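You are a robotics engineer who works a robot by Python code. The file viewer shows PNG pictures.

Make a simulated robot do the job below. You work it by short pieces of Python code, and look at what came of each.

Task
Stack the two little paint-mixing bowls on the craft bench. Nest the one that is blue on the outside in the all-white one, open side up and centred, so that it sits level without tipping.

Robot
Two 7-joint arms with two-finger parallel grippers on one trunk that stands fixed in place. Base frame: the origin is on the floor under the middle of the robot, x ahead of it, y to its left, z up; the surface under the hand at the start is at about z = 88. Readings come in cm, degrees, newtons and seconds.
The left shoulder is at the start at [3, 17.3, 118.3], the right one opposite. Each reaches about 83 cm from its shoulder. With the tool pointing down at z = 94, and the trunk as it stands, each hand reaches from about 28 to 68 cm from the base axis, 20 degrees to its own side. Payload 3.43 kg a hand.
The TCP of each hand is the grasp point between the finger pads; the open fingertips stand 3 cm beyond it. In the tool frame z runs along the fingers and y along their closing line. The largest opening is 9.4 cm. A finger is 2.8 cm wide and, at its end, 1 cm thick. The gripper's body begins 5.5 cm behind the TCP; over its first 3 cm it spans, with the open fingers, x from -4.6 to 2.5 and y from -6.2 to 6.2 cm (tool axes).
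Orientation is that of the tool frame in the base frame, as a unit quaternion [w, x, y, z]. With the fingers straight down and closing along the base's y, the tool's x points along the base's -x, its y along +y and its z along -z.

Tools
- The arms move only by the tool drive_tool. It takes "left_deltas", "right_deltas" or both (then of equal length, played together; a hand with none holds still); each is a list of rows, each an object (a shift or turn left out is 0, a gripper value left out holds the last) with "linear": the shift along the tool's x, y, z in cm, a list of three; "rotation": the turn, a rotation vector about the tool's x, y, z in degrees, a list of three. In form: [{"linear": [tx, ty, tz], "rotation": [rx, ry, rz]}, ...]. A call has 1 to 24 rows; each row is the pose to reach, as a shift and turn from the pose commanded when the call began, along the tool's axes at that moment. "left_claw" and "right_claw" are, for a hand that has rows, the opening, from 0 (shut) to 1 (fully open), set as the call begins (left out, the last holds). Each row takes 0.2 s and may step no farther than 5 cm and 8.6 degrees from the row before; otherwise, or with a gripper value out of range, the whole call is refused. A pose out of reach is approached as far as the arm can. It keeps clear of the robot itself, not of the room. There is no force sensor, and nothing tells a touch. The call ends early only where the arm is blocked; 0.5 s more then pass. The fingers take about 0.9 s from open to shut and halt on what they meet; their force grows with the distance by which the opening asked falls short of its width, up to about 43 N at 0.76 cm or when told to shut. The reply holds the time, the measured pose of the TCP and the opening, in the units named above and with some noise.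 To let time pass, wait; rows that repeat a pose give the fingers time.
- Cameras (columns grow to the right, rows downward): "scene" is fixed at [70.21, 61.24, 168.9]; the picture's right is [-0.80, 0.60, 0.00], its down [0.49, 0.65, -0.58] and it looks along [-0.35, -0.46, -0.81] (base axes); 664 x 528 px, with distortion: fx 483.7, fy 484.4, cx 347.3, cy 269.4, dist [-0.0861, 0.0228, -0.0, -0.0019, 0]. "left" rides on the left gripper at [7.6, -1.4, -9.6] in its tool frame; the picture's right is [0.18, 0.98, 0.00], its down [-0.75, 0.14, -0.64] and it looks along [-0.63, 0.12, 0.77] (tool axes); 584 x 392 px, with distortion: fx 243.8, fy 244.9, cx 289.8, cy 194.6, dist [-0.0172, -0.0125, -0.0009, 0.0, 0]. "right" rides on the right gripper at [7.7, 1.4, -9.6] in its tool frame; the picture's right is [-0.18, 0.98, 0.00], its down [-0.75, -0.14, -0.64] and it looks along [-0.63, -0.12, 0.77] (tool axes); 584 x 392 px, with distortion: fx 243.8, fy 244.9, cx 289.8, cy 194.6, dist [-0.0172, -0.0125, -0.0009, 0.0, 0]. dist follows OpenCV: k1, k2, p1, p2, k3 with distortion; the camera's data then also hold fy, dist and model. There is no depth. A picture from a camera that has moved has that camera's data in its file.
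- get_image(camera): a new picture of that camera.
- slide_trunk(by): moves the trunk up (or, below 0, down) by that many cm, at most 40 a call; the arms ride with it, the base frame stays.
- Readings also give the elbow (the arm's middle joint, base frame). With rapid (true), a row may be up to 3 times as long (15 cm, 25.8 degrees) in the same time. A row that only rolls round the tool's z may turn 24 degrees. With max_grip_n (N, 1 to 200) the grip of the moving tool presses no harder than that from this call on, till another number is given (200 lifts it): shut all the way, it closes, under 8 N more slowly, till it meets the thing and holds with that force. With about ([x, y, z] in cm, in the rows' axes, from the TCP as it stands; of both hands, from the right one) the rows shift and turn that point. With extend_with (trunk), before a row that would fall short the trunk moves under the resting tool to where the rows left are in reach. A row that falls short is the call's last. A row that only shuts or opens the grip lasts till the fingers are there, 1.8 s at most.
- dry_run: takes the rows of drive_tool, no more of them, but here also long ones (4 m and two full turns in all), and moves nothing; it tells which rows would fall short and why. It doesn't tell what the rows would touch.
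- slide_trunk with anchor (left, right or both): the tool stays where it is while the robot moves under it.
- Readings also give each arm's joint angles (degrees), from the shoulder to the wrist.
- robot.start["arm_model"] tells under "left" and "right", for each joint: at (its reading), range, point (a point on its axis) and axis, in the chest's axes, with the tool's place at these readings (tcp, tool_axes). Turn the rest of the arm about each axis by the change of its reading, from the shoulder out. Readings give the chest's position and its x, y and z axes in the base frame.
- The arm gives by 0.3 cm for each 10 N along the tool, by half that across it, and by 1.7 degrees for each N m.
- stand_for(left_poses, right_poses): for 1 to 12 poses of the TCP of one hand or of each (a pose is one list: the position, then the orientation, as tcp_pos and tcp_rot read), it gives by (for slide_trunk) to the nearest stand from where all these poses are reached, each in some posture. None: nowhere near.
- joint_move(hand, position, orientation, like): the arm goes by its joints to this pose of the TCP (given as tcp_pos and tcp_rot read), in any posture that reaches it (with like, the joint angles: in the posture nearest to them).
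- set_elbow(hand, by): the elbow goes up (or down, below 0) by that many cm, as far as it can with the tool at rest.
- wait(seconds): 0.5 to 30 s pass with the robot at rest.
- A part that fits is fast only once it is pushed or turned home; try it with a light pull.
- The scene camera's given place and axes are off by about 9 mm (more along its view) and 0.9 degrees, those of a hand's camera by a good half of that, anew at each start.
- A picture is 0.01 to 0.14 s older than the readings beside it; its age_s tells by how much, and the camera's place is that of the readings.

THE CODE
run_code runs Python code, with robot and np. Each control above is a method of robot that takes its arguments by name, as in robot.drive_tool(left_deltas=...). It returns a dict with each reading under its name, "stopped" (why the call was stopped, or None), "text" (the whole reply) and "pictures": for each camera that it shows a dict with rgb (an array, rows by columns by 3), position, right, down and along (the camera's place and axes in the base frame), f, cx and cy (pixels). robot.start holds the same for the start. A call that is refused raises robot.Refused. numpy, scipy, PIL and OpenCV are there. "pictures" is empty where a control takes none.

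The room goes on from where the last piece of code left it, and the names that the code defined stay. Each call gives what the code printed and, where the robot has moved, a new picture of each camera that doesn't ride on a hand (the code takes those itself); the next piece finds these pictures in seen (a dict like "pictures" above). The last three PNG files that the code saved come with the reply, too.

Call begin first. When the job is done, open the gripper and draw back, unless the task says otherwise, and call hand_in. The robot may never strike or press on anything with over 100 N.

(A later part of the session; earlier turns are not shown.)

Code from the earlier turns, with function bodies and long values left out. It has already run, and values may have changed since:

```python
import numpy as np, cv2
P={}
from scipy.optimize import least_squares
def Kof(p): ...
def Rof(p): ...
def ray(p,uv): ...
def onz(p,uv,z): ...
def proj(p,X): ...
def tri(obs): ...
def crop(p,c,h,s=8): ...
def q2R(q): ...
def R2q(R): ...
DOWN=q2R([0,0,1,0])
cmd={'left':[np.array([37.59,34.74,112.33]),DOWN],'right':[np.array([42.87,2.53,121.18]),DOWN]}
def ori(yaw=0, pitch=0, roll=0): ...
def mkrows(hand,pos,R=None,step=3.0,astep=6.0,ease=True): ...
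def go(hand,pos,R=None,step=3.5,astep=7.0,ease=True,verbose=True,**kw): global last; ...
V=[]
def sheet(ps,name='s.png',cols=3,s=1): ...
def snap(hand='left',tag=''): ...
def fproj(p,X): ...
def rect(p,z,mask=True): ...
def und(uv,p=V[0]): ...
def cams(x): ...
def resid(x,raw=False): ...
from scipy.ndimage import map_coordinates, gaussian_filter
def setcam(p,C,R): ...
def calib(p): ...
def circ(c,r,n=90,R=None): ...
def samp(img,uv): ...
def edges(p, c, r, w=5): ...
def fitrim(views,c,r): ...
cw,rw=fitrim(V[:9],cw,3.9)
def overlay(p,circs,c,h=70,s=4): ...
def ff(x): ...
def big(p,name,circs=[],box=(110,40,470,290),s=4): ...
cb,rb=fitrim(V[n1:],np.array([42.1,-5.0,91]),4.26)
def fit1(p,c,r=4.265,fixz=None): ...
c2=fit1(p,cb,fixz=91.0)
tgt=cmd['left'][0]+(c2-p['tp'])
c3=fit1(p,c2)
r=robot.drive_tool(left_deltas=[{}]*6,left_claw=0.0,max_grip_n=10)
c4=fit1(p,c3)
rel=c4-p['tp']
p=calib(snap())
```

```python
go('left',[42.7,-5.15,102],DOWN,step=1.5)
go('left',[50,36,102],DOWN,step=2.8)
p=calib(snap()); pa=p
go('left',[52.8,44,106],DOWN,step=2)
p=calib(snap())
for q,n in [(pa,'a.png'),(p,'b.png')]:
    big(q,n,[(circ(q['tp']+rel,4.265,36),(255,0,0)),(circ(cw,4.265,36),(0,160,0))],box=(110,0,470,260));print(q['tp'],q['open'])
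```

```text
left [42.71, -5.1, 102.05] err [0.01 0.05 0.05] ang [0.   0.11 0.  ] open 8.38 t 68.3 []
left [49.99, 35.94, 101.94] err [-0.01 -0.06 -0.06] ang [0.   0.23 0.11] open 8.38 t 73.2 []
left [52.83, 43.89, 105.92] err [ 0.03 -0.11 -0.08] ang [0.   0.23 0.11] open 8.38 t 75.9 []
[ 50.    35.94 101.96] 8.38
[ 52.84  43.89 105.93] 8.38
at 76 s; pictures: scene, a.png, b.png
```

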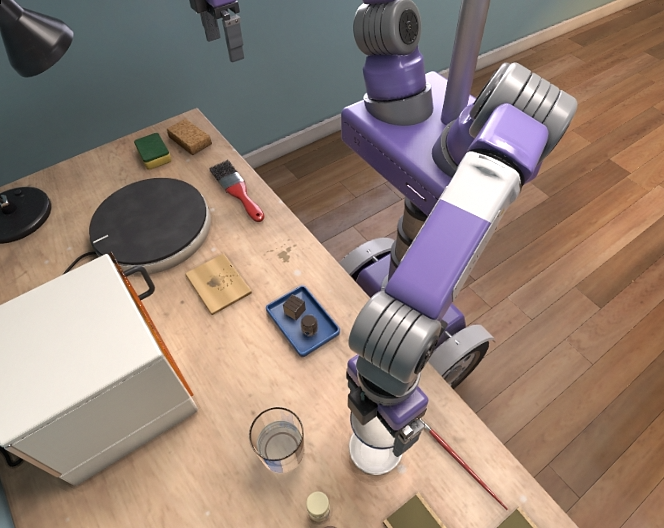

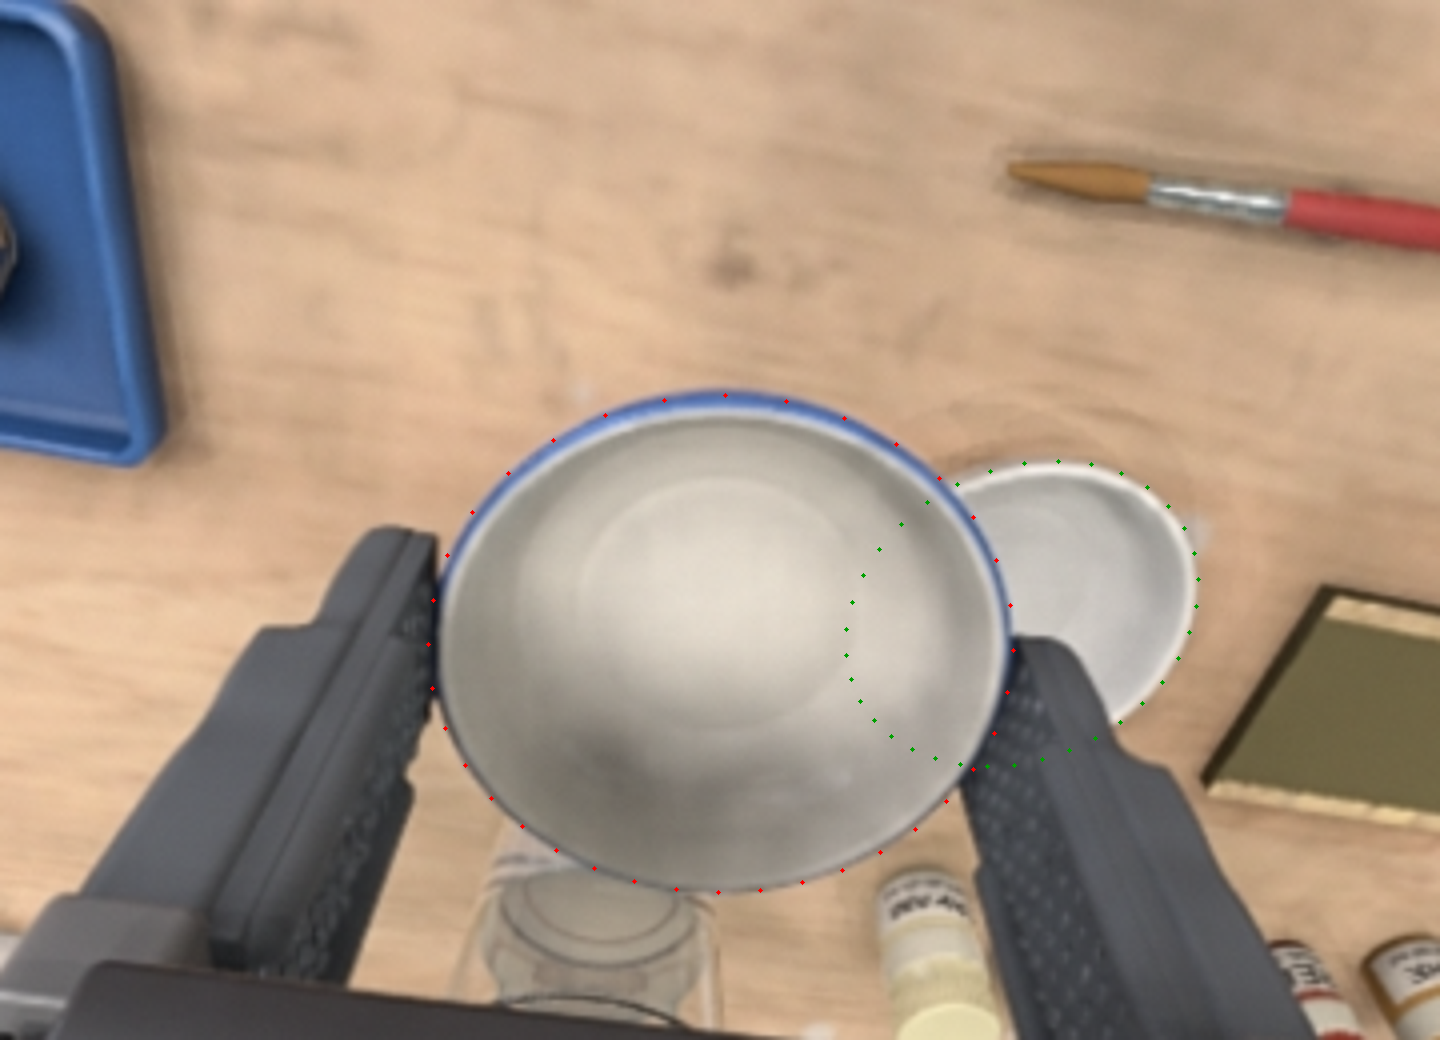

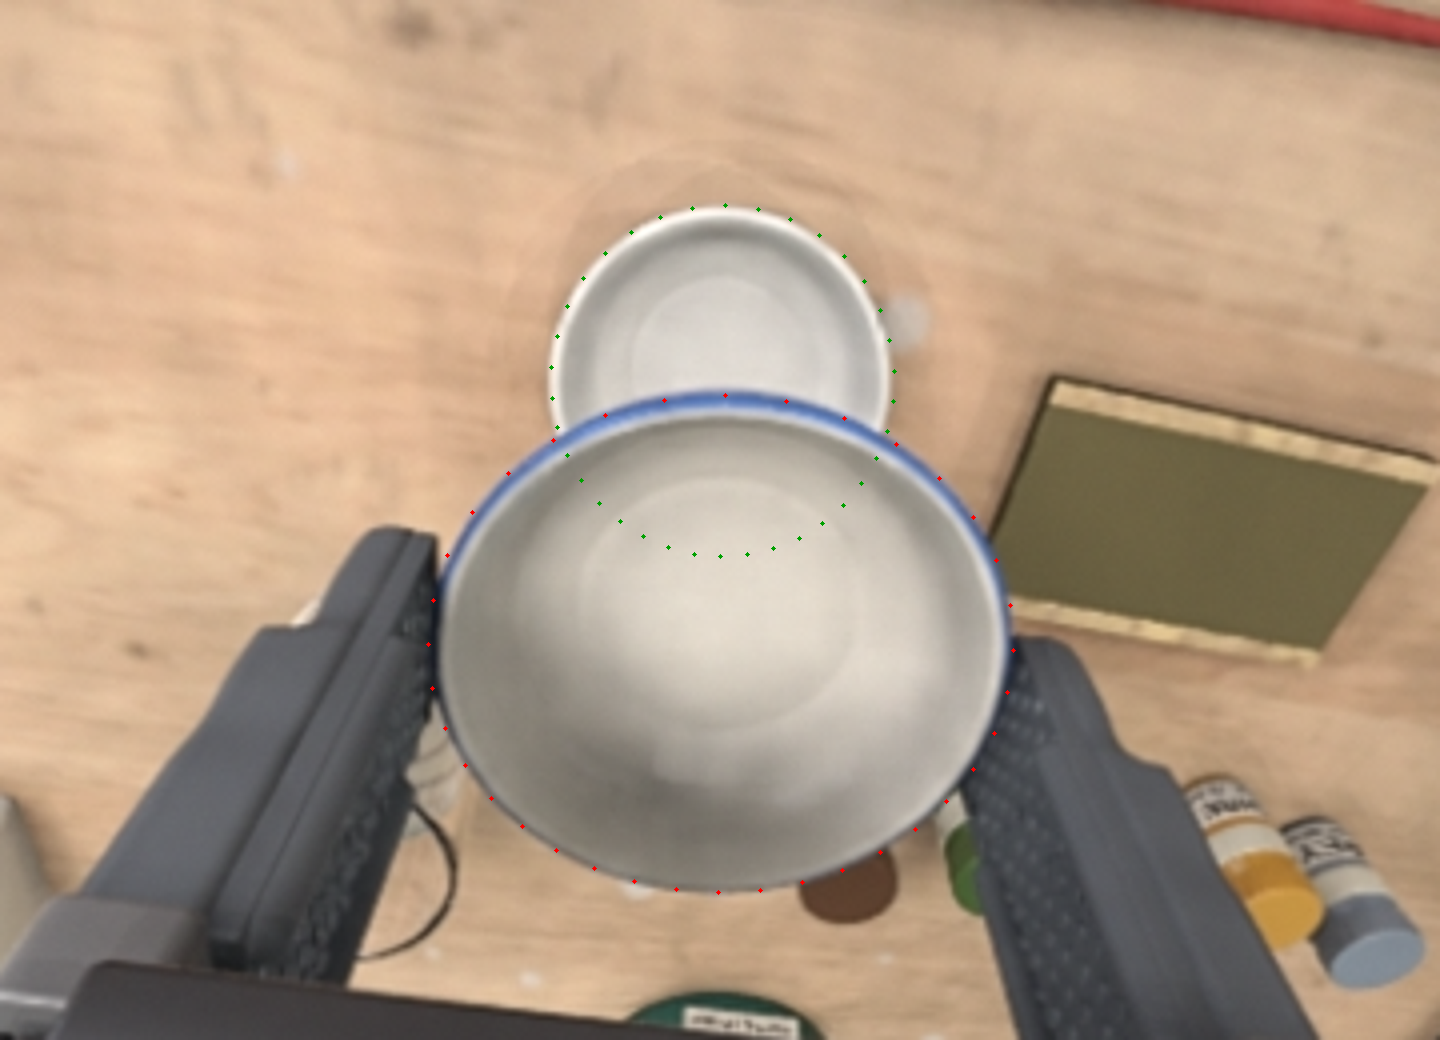

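```python
txy=cw[:2]-np.array([0.02,0.03])
go('left',[*txy,97.0],DOWN,step=1.5)
p=calib(snap())
big(p,'a.png',[(circ(p['tp']+rel,4.265,36),(255,0,0)),(circ(cw,4.265,36),(0,160,0))]);print(p['tp'],p['open'],txy)
```

```text
left [52.88, 44.07, 97.1] err [0.08 0.09 0.1 ] ang [-0.11  0.23  0.  ] open 8.38 t 78.7 []
[52.9  44.06 97.12] 8.38 [52.80050498 43.97782745]
at 79 s; pictures: scene, a.png
```

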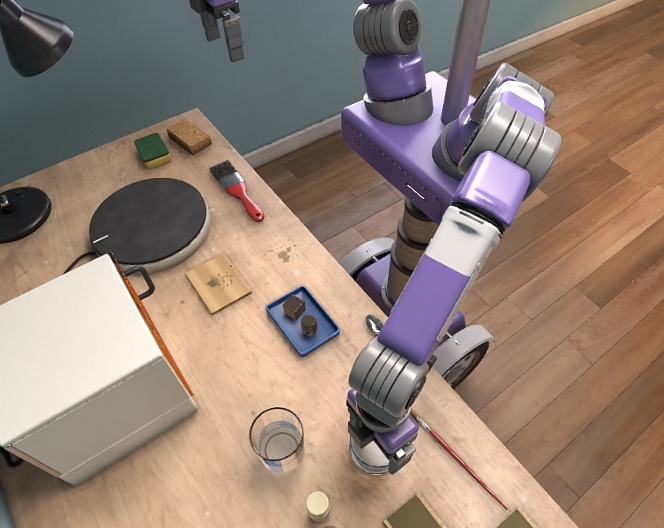

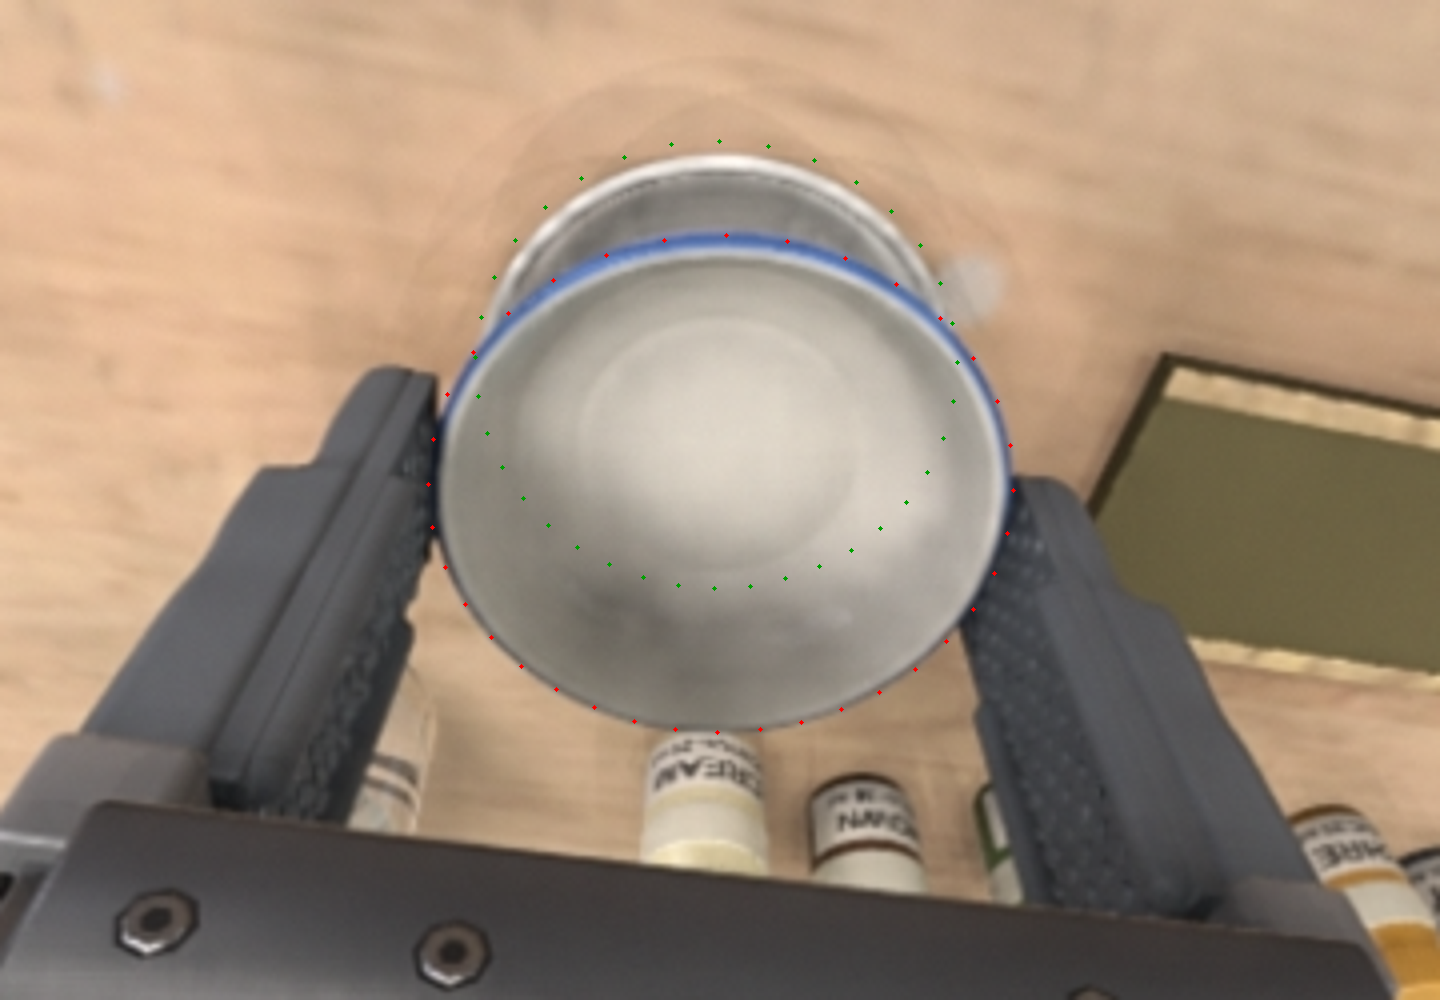

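```python
def fitwhite(p,c,z=91.0,r=4.27):
    c=np.array(c,float)
    poly=proj(p,circ(p['tp']+rel,4.265+0.15,60)).astype(np.float32)
    for w in [6,4,3]:
        e=edges2(p,c,r,w); e=np.array([q for q in e if cv2.pointPolygonTest(poly,(float(q[0]),float(q[1])),False)<0 and q[1]<140])
        X=onz(p,e,z)
        s=least_squares(lambda x:np.linalg.norm(X[:,:2]-x,axis=1)-r,c[:2],loss='cauchy',f_scale=0.05); c=np.r_[s.x,z]
    print('white',c.round(2),'minus held',(c-p['tp']-rel).round(2),len(e),np.median(abs(s.fun)).round(3)); return c
def edges2(p,c,r,w=5):
    im=p['rgb'].astype(float); f=(im[...,0]-im[...,2])/(im.sum(2)+1)
    uv=proj(p,circ(c,r,180)); t=np.roll(uv,-1,0)-np.roll(uv,1,0); nrm=np.c_[t[:,1],-t[:,0]]; nrm/=np.linalg.norm(nrm,axis=1)[:,None]
    if np.mean(np.sum(nrm*(uv-uv.mean(0)),1))<0: nrm=-nrm
    ss=np.arange(-w,w+.01,0.1); out=[]
    for k,u in enumerate(uv):
        g=gaussian_filter(samp(f,u+ss[:,None]*nrm[k]),5,order=1,mode='nearest'); m=np.argmax(g)
        if 5<m<len(ss)-6: out.append(u+ss[m]*nrm[k])
    return np.array(out)
fitwhite(V[-2],cw); c6=fitwhite(p,cw)
go('left',[txy[0]+0.1,txy[1]-0.03,95.3],DOWN,step=0.6)
p=calib(snap()); c7=fitwhite(p,c6)
big(p,'a.png',[(circ(p['tp']+rel,4.265,36),(255,0,0)),(circ(np.r_[(p['tp']+rel)[:2],91],4.265,36),(0,160,0))]);print(p['tp'],p['open'])
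```

```text
white [52.85 43.94 91.  ] minus held [-0.000e+00  1.000e-02 -1.281e+01] 98 0.009
white [53.   44.06 91.  ] minus held [ 0.09 -0.03 -4.  ] 63 0.006
left [52.94, 44.05, 95.21] err [ 0.04  0.1  -0.09] ang [-0.11  0.11  0.  ] open 8.38 t 80.5 []
white [52.91 44.1  91.  ] minus held [-0.04  0.04 -2.1 ] 56 0.011
[52.95 44.03 95.22] 8.38
at 81 s; pictures: scene, a.png
```

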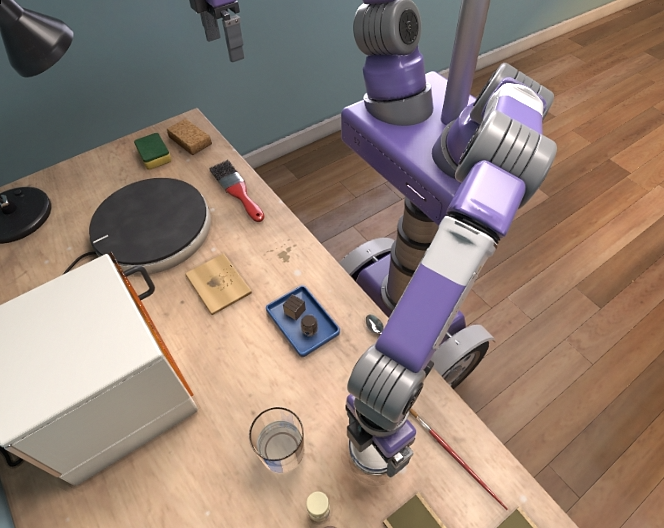

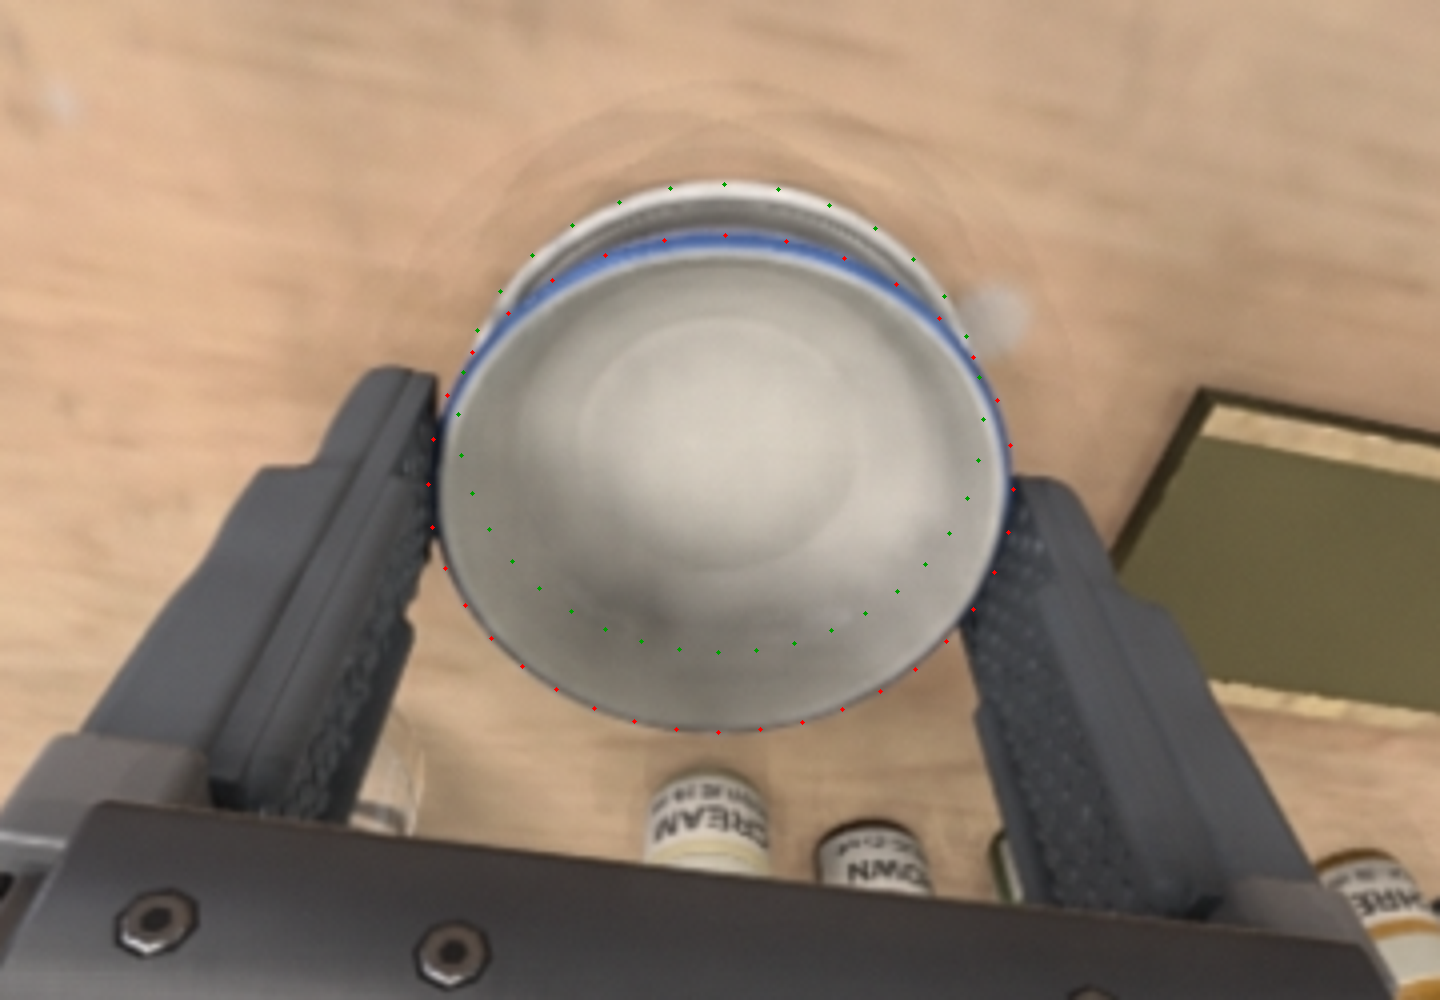

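```python
ref=p
def shift(a,b,box):
    A=cv2.cvtColor(a['rgb'],cv2.COLOR_RGB2GRAY).astype(np.float32);B=cv2.cvtColor(b['rgb'],cv2.COLOR_RGB2GRAY).astype(np.float32)
    m=np.zeros(A.shape,np.uint8); m[box[1]:box[3],box[0]:box[2]]=1
    w=np.eye(2,3,dtype=np.float32)
    cc,w=cv2.findTransformECC(A,B,w,cv2.MOTION_TRANSLATION,(3,100,1e-5),m,1); return w[:,2].round(2)
xy=cmd['left'][0][:2]+[-0.02,0.02]
for z in [94.75,94.5,94.3]:
    go('left',[*xy,z],DOWN,step=0.3,verbose=False)
    p=calib(snap()); print(z,p['tp'],p['open'],'near rim',shift(ref,p,(260,101,320,112)),'far rim',shift(ref,p,(240,200,335,221)))
    fitwhite(p,c7)
big(p,'a.png',[(circ(p['tp']+rel,4.265,36),(255,0,0))])
```

```text
94.75 [52.93 44.08 94.72] 8.38 near rim [-0.02  0.03] far rim [-0.11  0.07]
white [52.9  44.16 91.  ] minus held [-0.04  0.05 -1.6 ] 53 0.01
94.5 [52.94 44.08 94.71] 8.38 near rim [-0.02  0.04] far rim [-0.12 -0.01]
white [52.9  44.16 91.  ] minus held [-0.04  0.04 -1.59] 53 0.011
94.3 [52.94 44.08 94.7 ] 8.38 near rim [-0.06  0.11] far rim [-0.12  0.14]
white [52.91 44.17 91.  ] minus held [-0.03  0.05 -1.58] 53 0.011
at 84 s; pictures: scene, a.png
```

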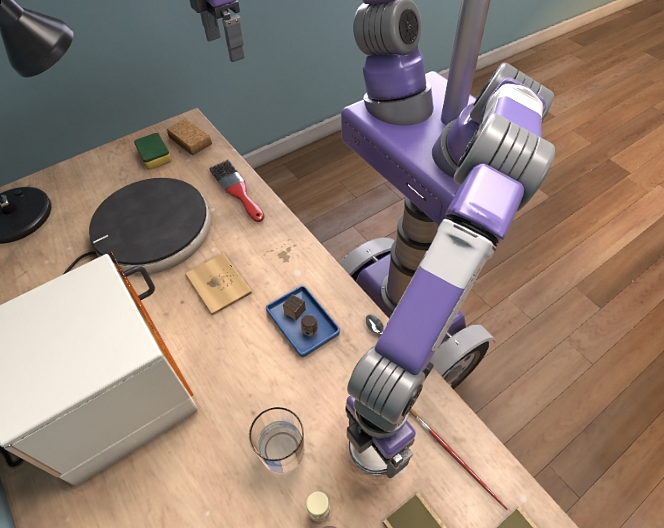

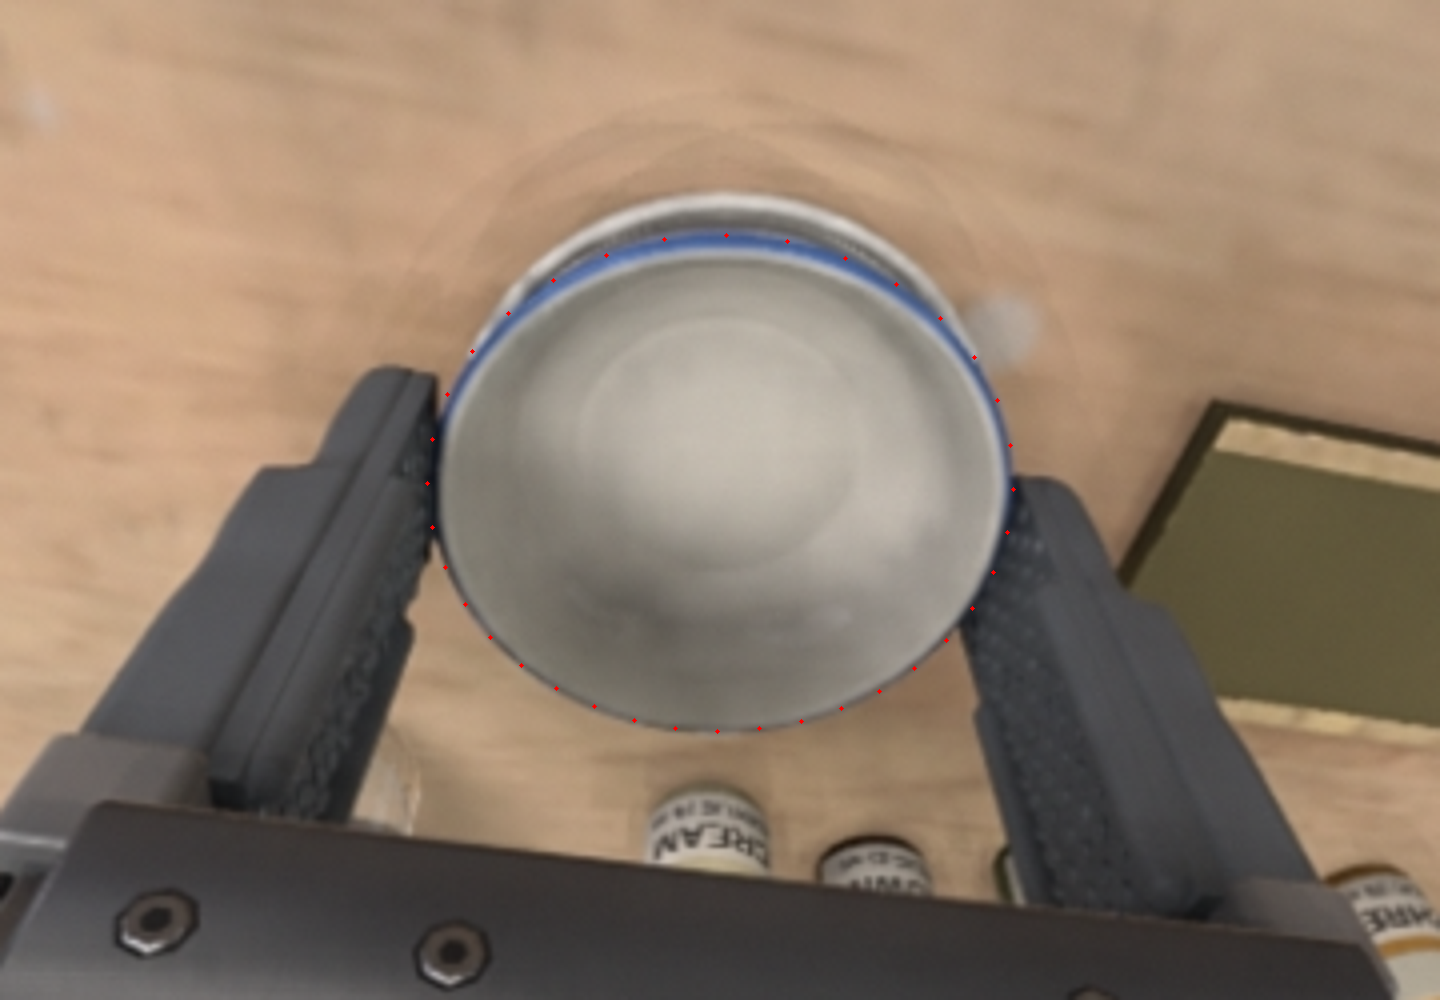

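```python
go('left',[*xy,94.68],DOWN,step=0.3)
r=robot.drive_tool(left_deltas=[{}]*6,left_claw=1.0)
print(r['left_opening'],r['left_tcp_pos'])
p=calib(snap()); pr=p
print('near rim',shift(ref,p,(260,101,320,112)),'far rim',shift(ref,p,(240,200,335,221)))
big(p,'a.png',[(circ(p['tp']+rel,4.265,36),(255,0,0))])
if p['open']>9.2:
    go('left',[*xy,97],DOWN,step=0.6)
    go('left',[*xy,101],DOWN,step=1.5)
    n2=len(V); p=calib(snap()); big(p,'b.png',[],box=(110,0,470,260))
```

```text
left [52.94, 44.08, 94.7] err [0.06 0.11 0.02] ang [-0.23  0.    0.  ] open 8.38 t 85.0 []
9.4 [52.93, 43.96, 94.54]
near rim [0.07 0.76] far rim [-0.16  1.46]
left [52.97, 43.93, 97.01] err [ 0.09 -0.04  0.01] ang [-0.23  0.    0.  ] open 9.4 t 88.8 []
left [52.86, 43.86, 101.11] err [-0.02 -0.11  0.11] ang [-0.23  0.    0.  ] open 9.4 t 90.0 []
at 91 s; pictures: scene, a.png, b.png
```

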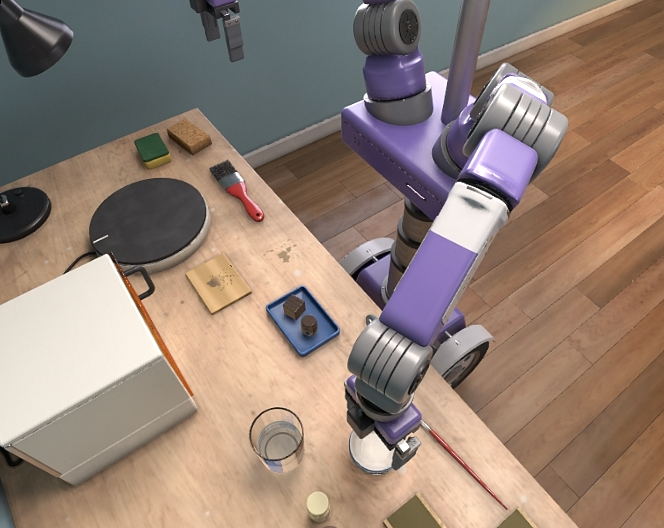

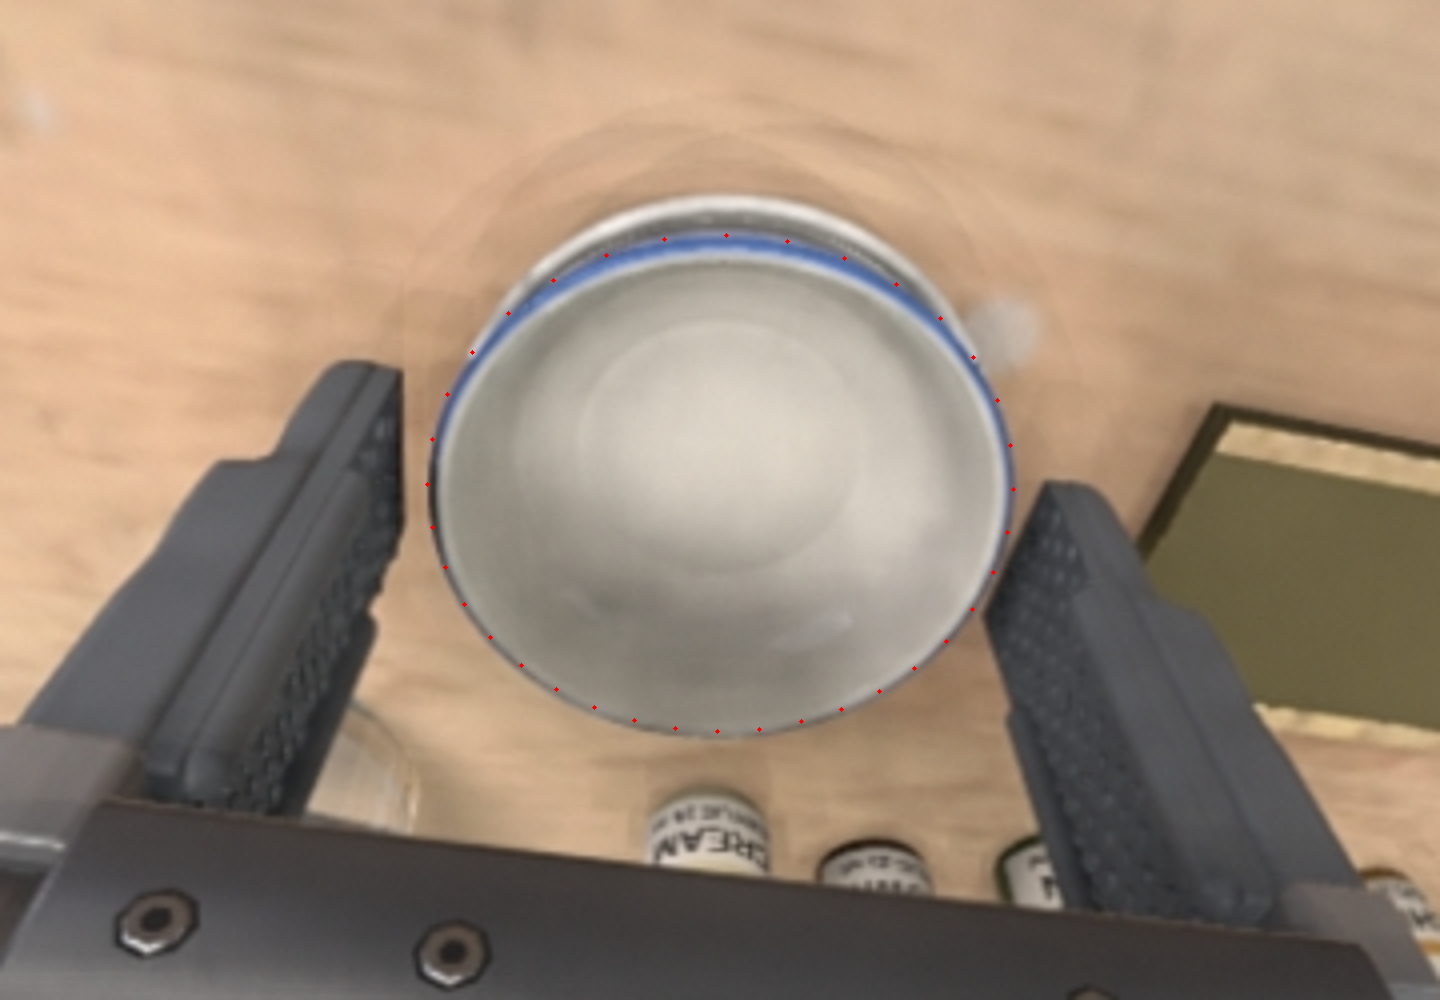

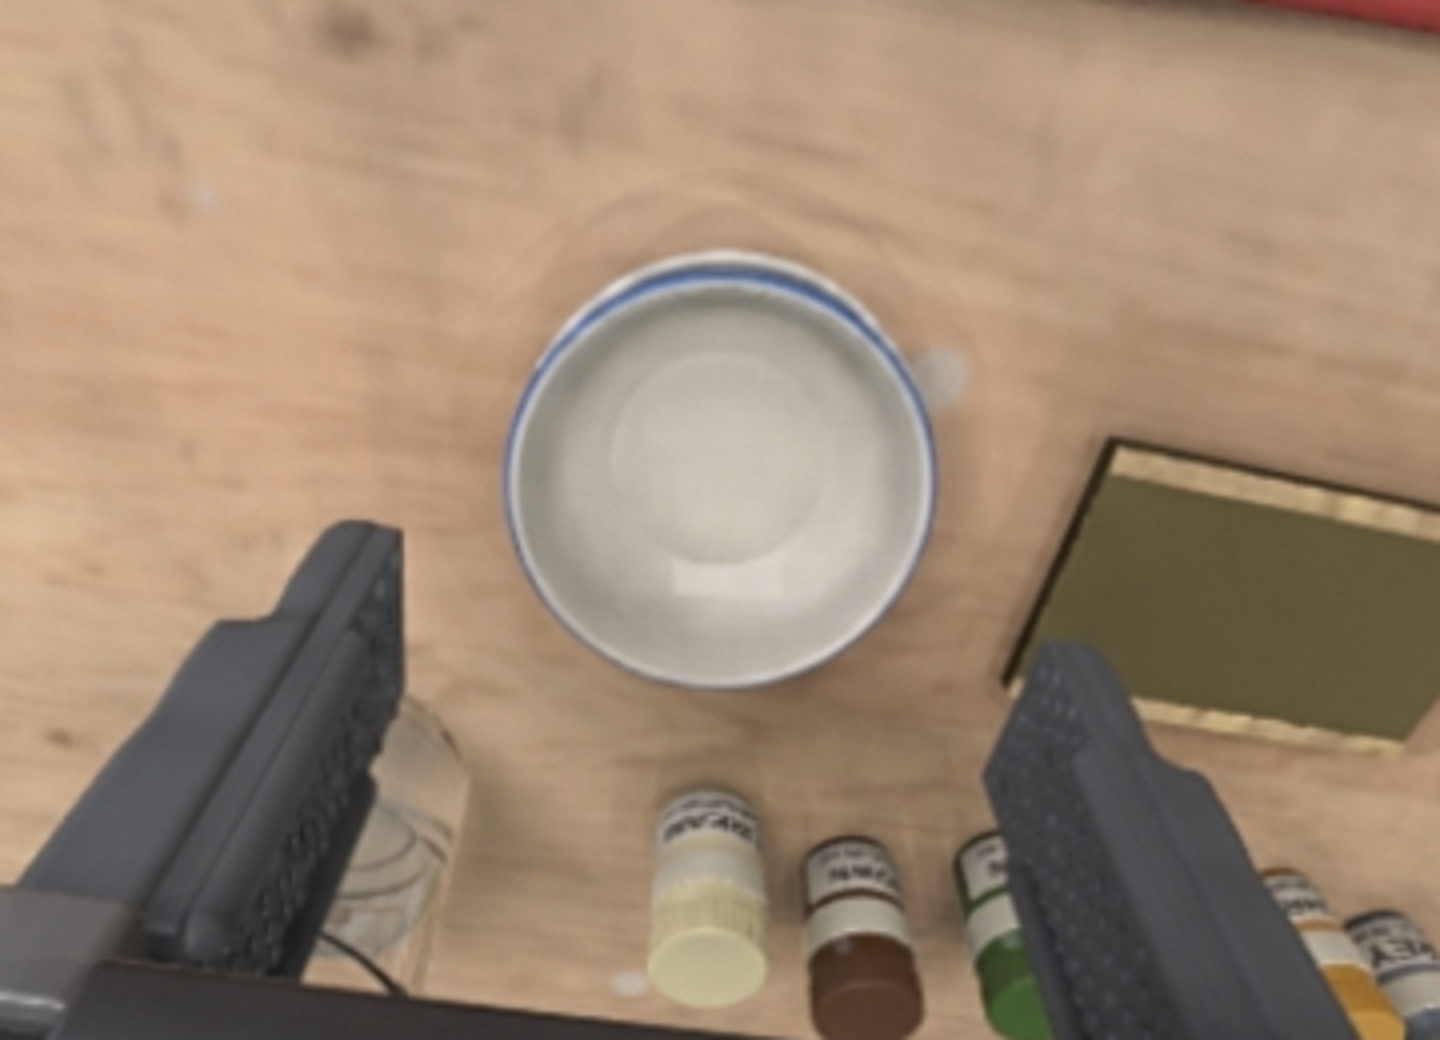

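```python
for pos,o in [([44,44,101],(0,0,0)),([48,36,102],(45,0,0)),([48,52,103],(-45,0,0)),([44,24,102],(0,0,0))]:
    go('left',pos,ori(*o)); calib(snap())
views=V[n2:]
ct,rt=fitrim(views,np.array([52.88,44.05,92.55]),4.265)
E=[(p,ray(p,edges(p,ct,rt,3))) for p in views]
def f(x):
    n=np.array([x[4],x[5],1.]);n/=np.linalg.norm(n);o=[]
    for p,d in E:
        X=p['position']+d*(((x[:3]-p['position'])@n)/(d@n))[:,None]; o.append(np.linalg.norm(X-x[:3],axis=1)-x[3])
    return np.concatenate(o)
s=least_squares(f,[*ct,rt,0,0],loss='cauchy',f_scale=0.05);print('top rim',s.x[:4].round(2),'tilt deg',np.degrees(s.x[4:]).round(2),'white was',cw.round(2))
go('left',[37.6,34.7,112.4],DOWN)
robot.wait(seconds=2)
pf=calib(snap())
sheet([overlay(p,[(circ(ct,rt,24),(255,0,0)),(circ(cw,rw,24),(0,200,0))],ct,60,5) for p in views+[pf]])
sc_=robot.get_image(camera='scene')['pictures']['scene']
sheet([P['scene'],sc_],'cmp.png',cols=2)
```

```text
left [44.06, 44.09, 101.01] err [0.06 0.09 0.01] ang [-0.23 -0.11  0.  ] open 9.4 t 91.8 []
left [48.02, 36.05, 101.96] err [ 0.02  0.05 -0.04] ang [-0.21 -0.09 -0.03] open 9.4 t 94.5 []
left [48.05, 51.89, 102.83] err [ 0.05 -0.11 -0.17] ang [ 0.    0.   -0.08] open 9.4 t 99.2 []
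left [43.95, 23.89, 102.01] err [-0.05 -0.11  0.01] ang [-0.23  0.    0.11] open 9.4 t 102.8 []
[52.89 44.   92.69] 4.281 0.047 245
top rim [52.81 43.93 92.69  4.27] tilt deg [-1.64 -1.46] white was [52.82 44.01 91.01]
left [37.59, 34.61, 112.38] err [-0.01 -0.09 -0.02] ang [-0.11  0.    0.11] open 9.4 t 105.1 []
at 108 s; pictures: scene, s.png, cmp.png
```

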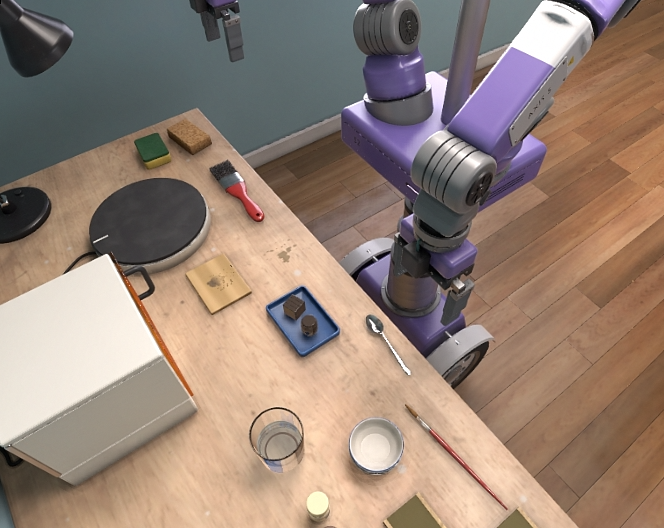

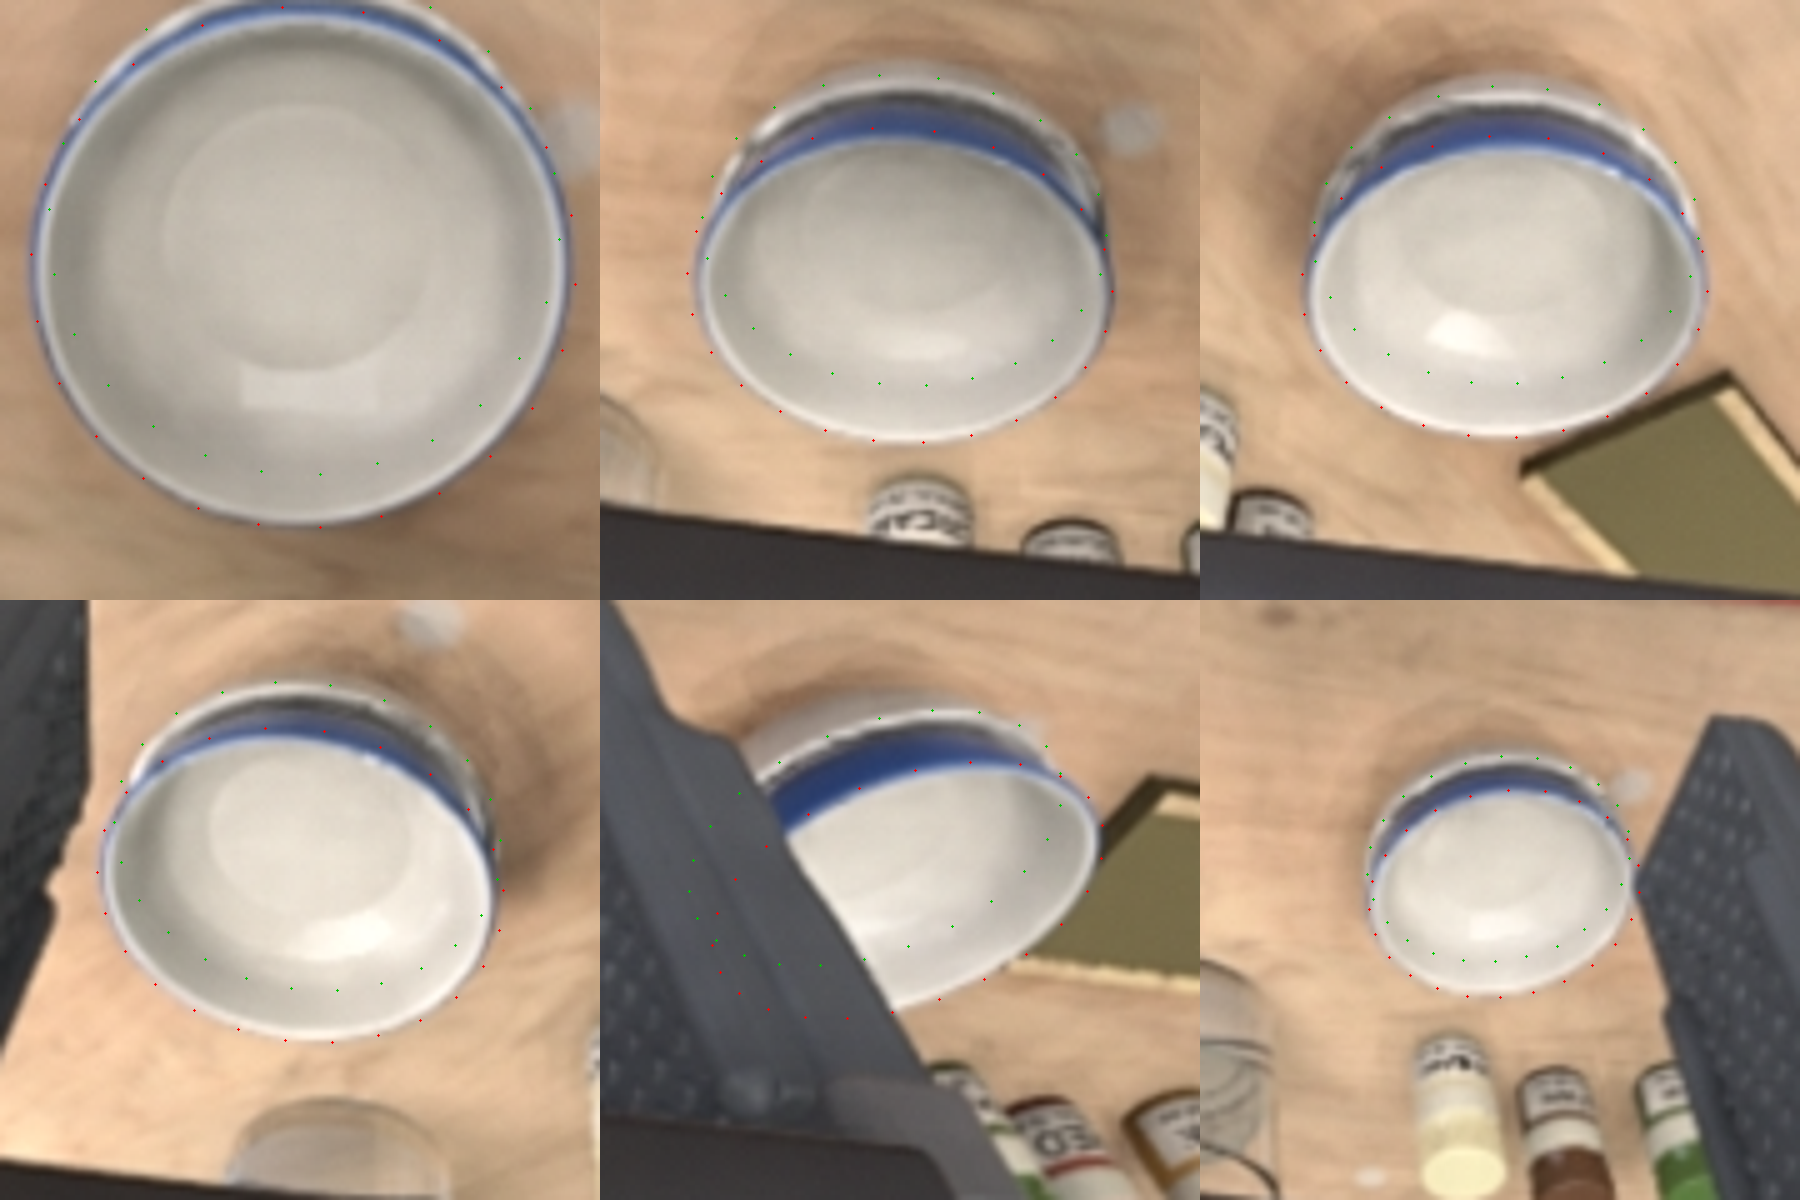

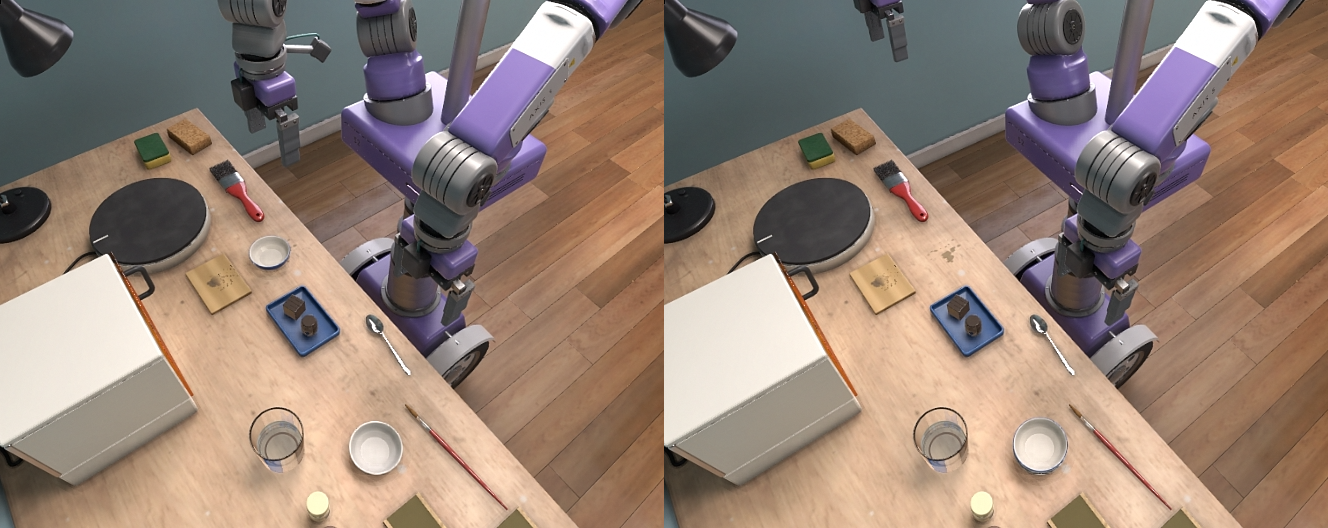

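Request:
hand_in()

```text
Handed in.
```

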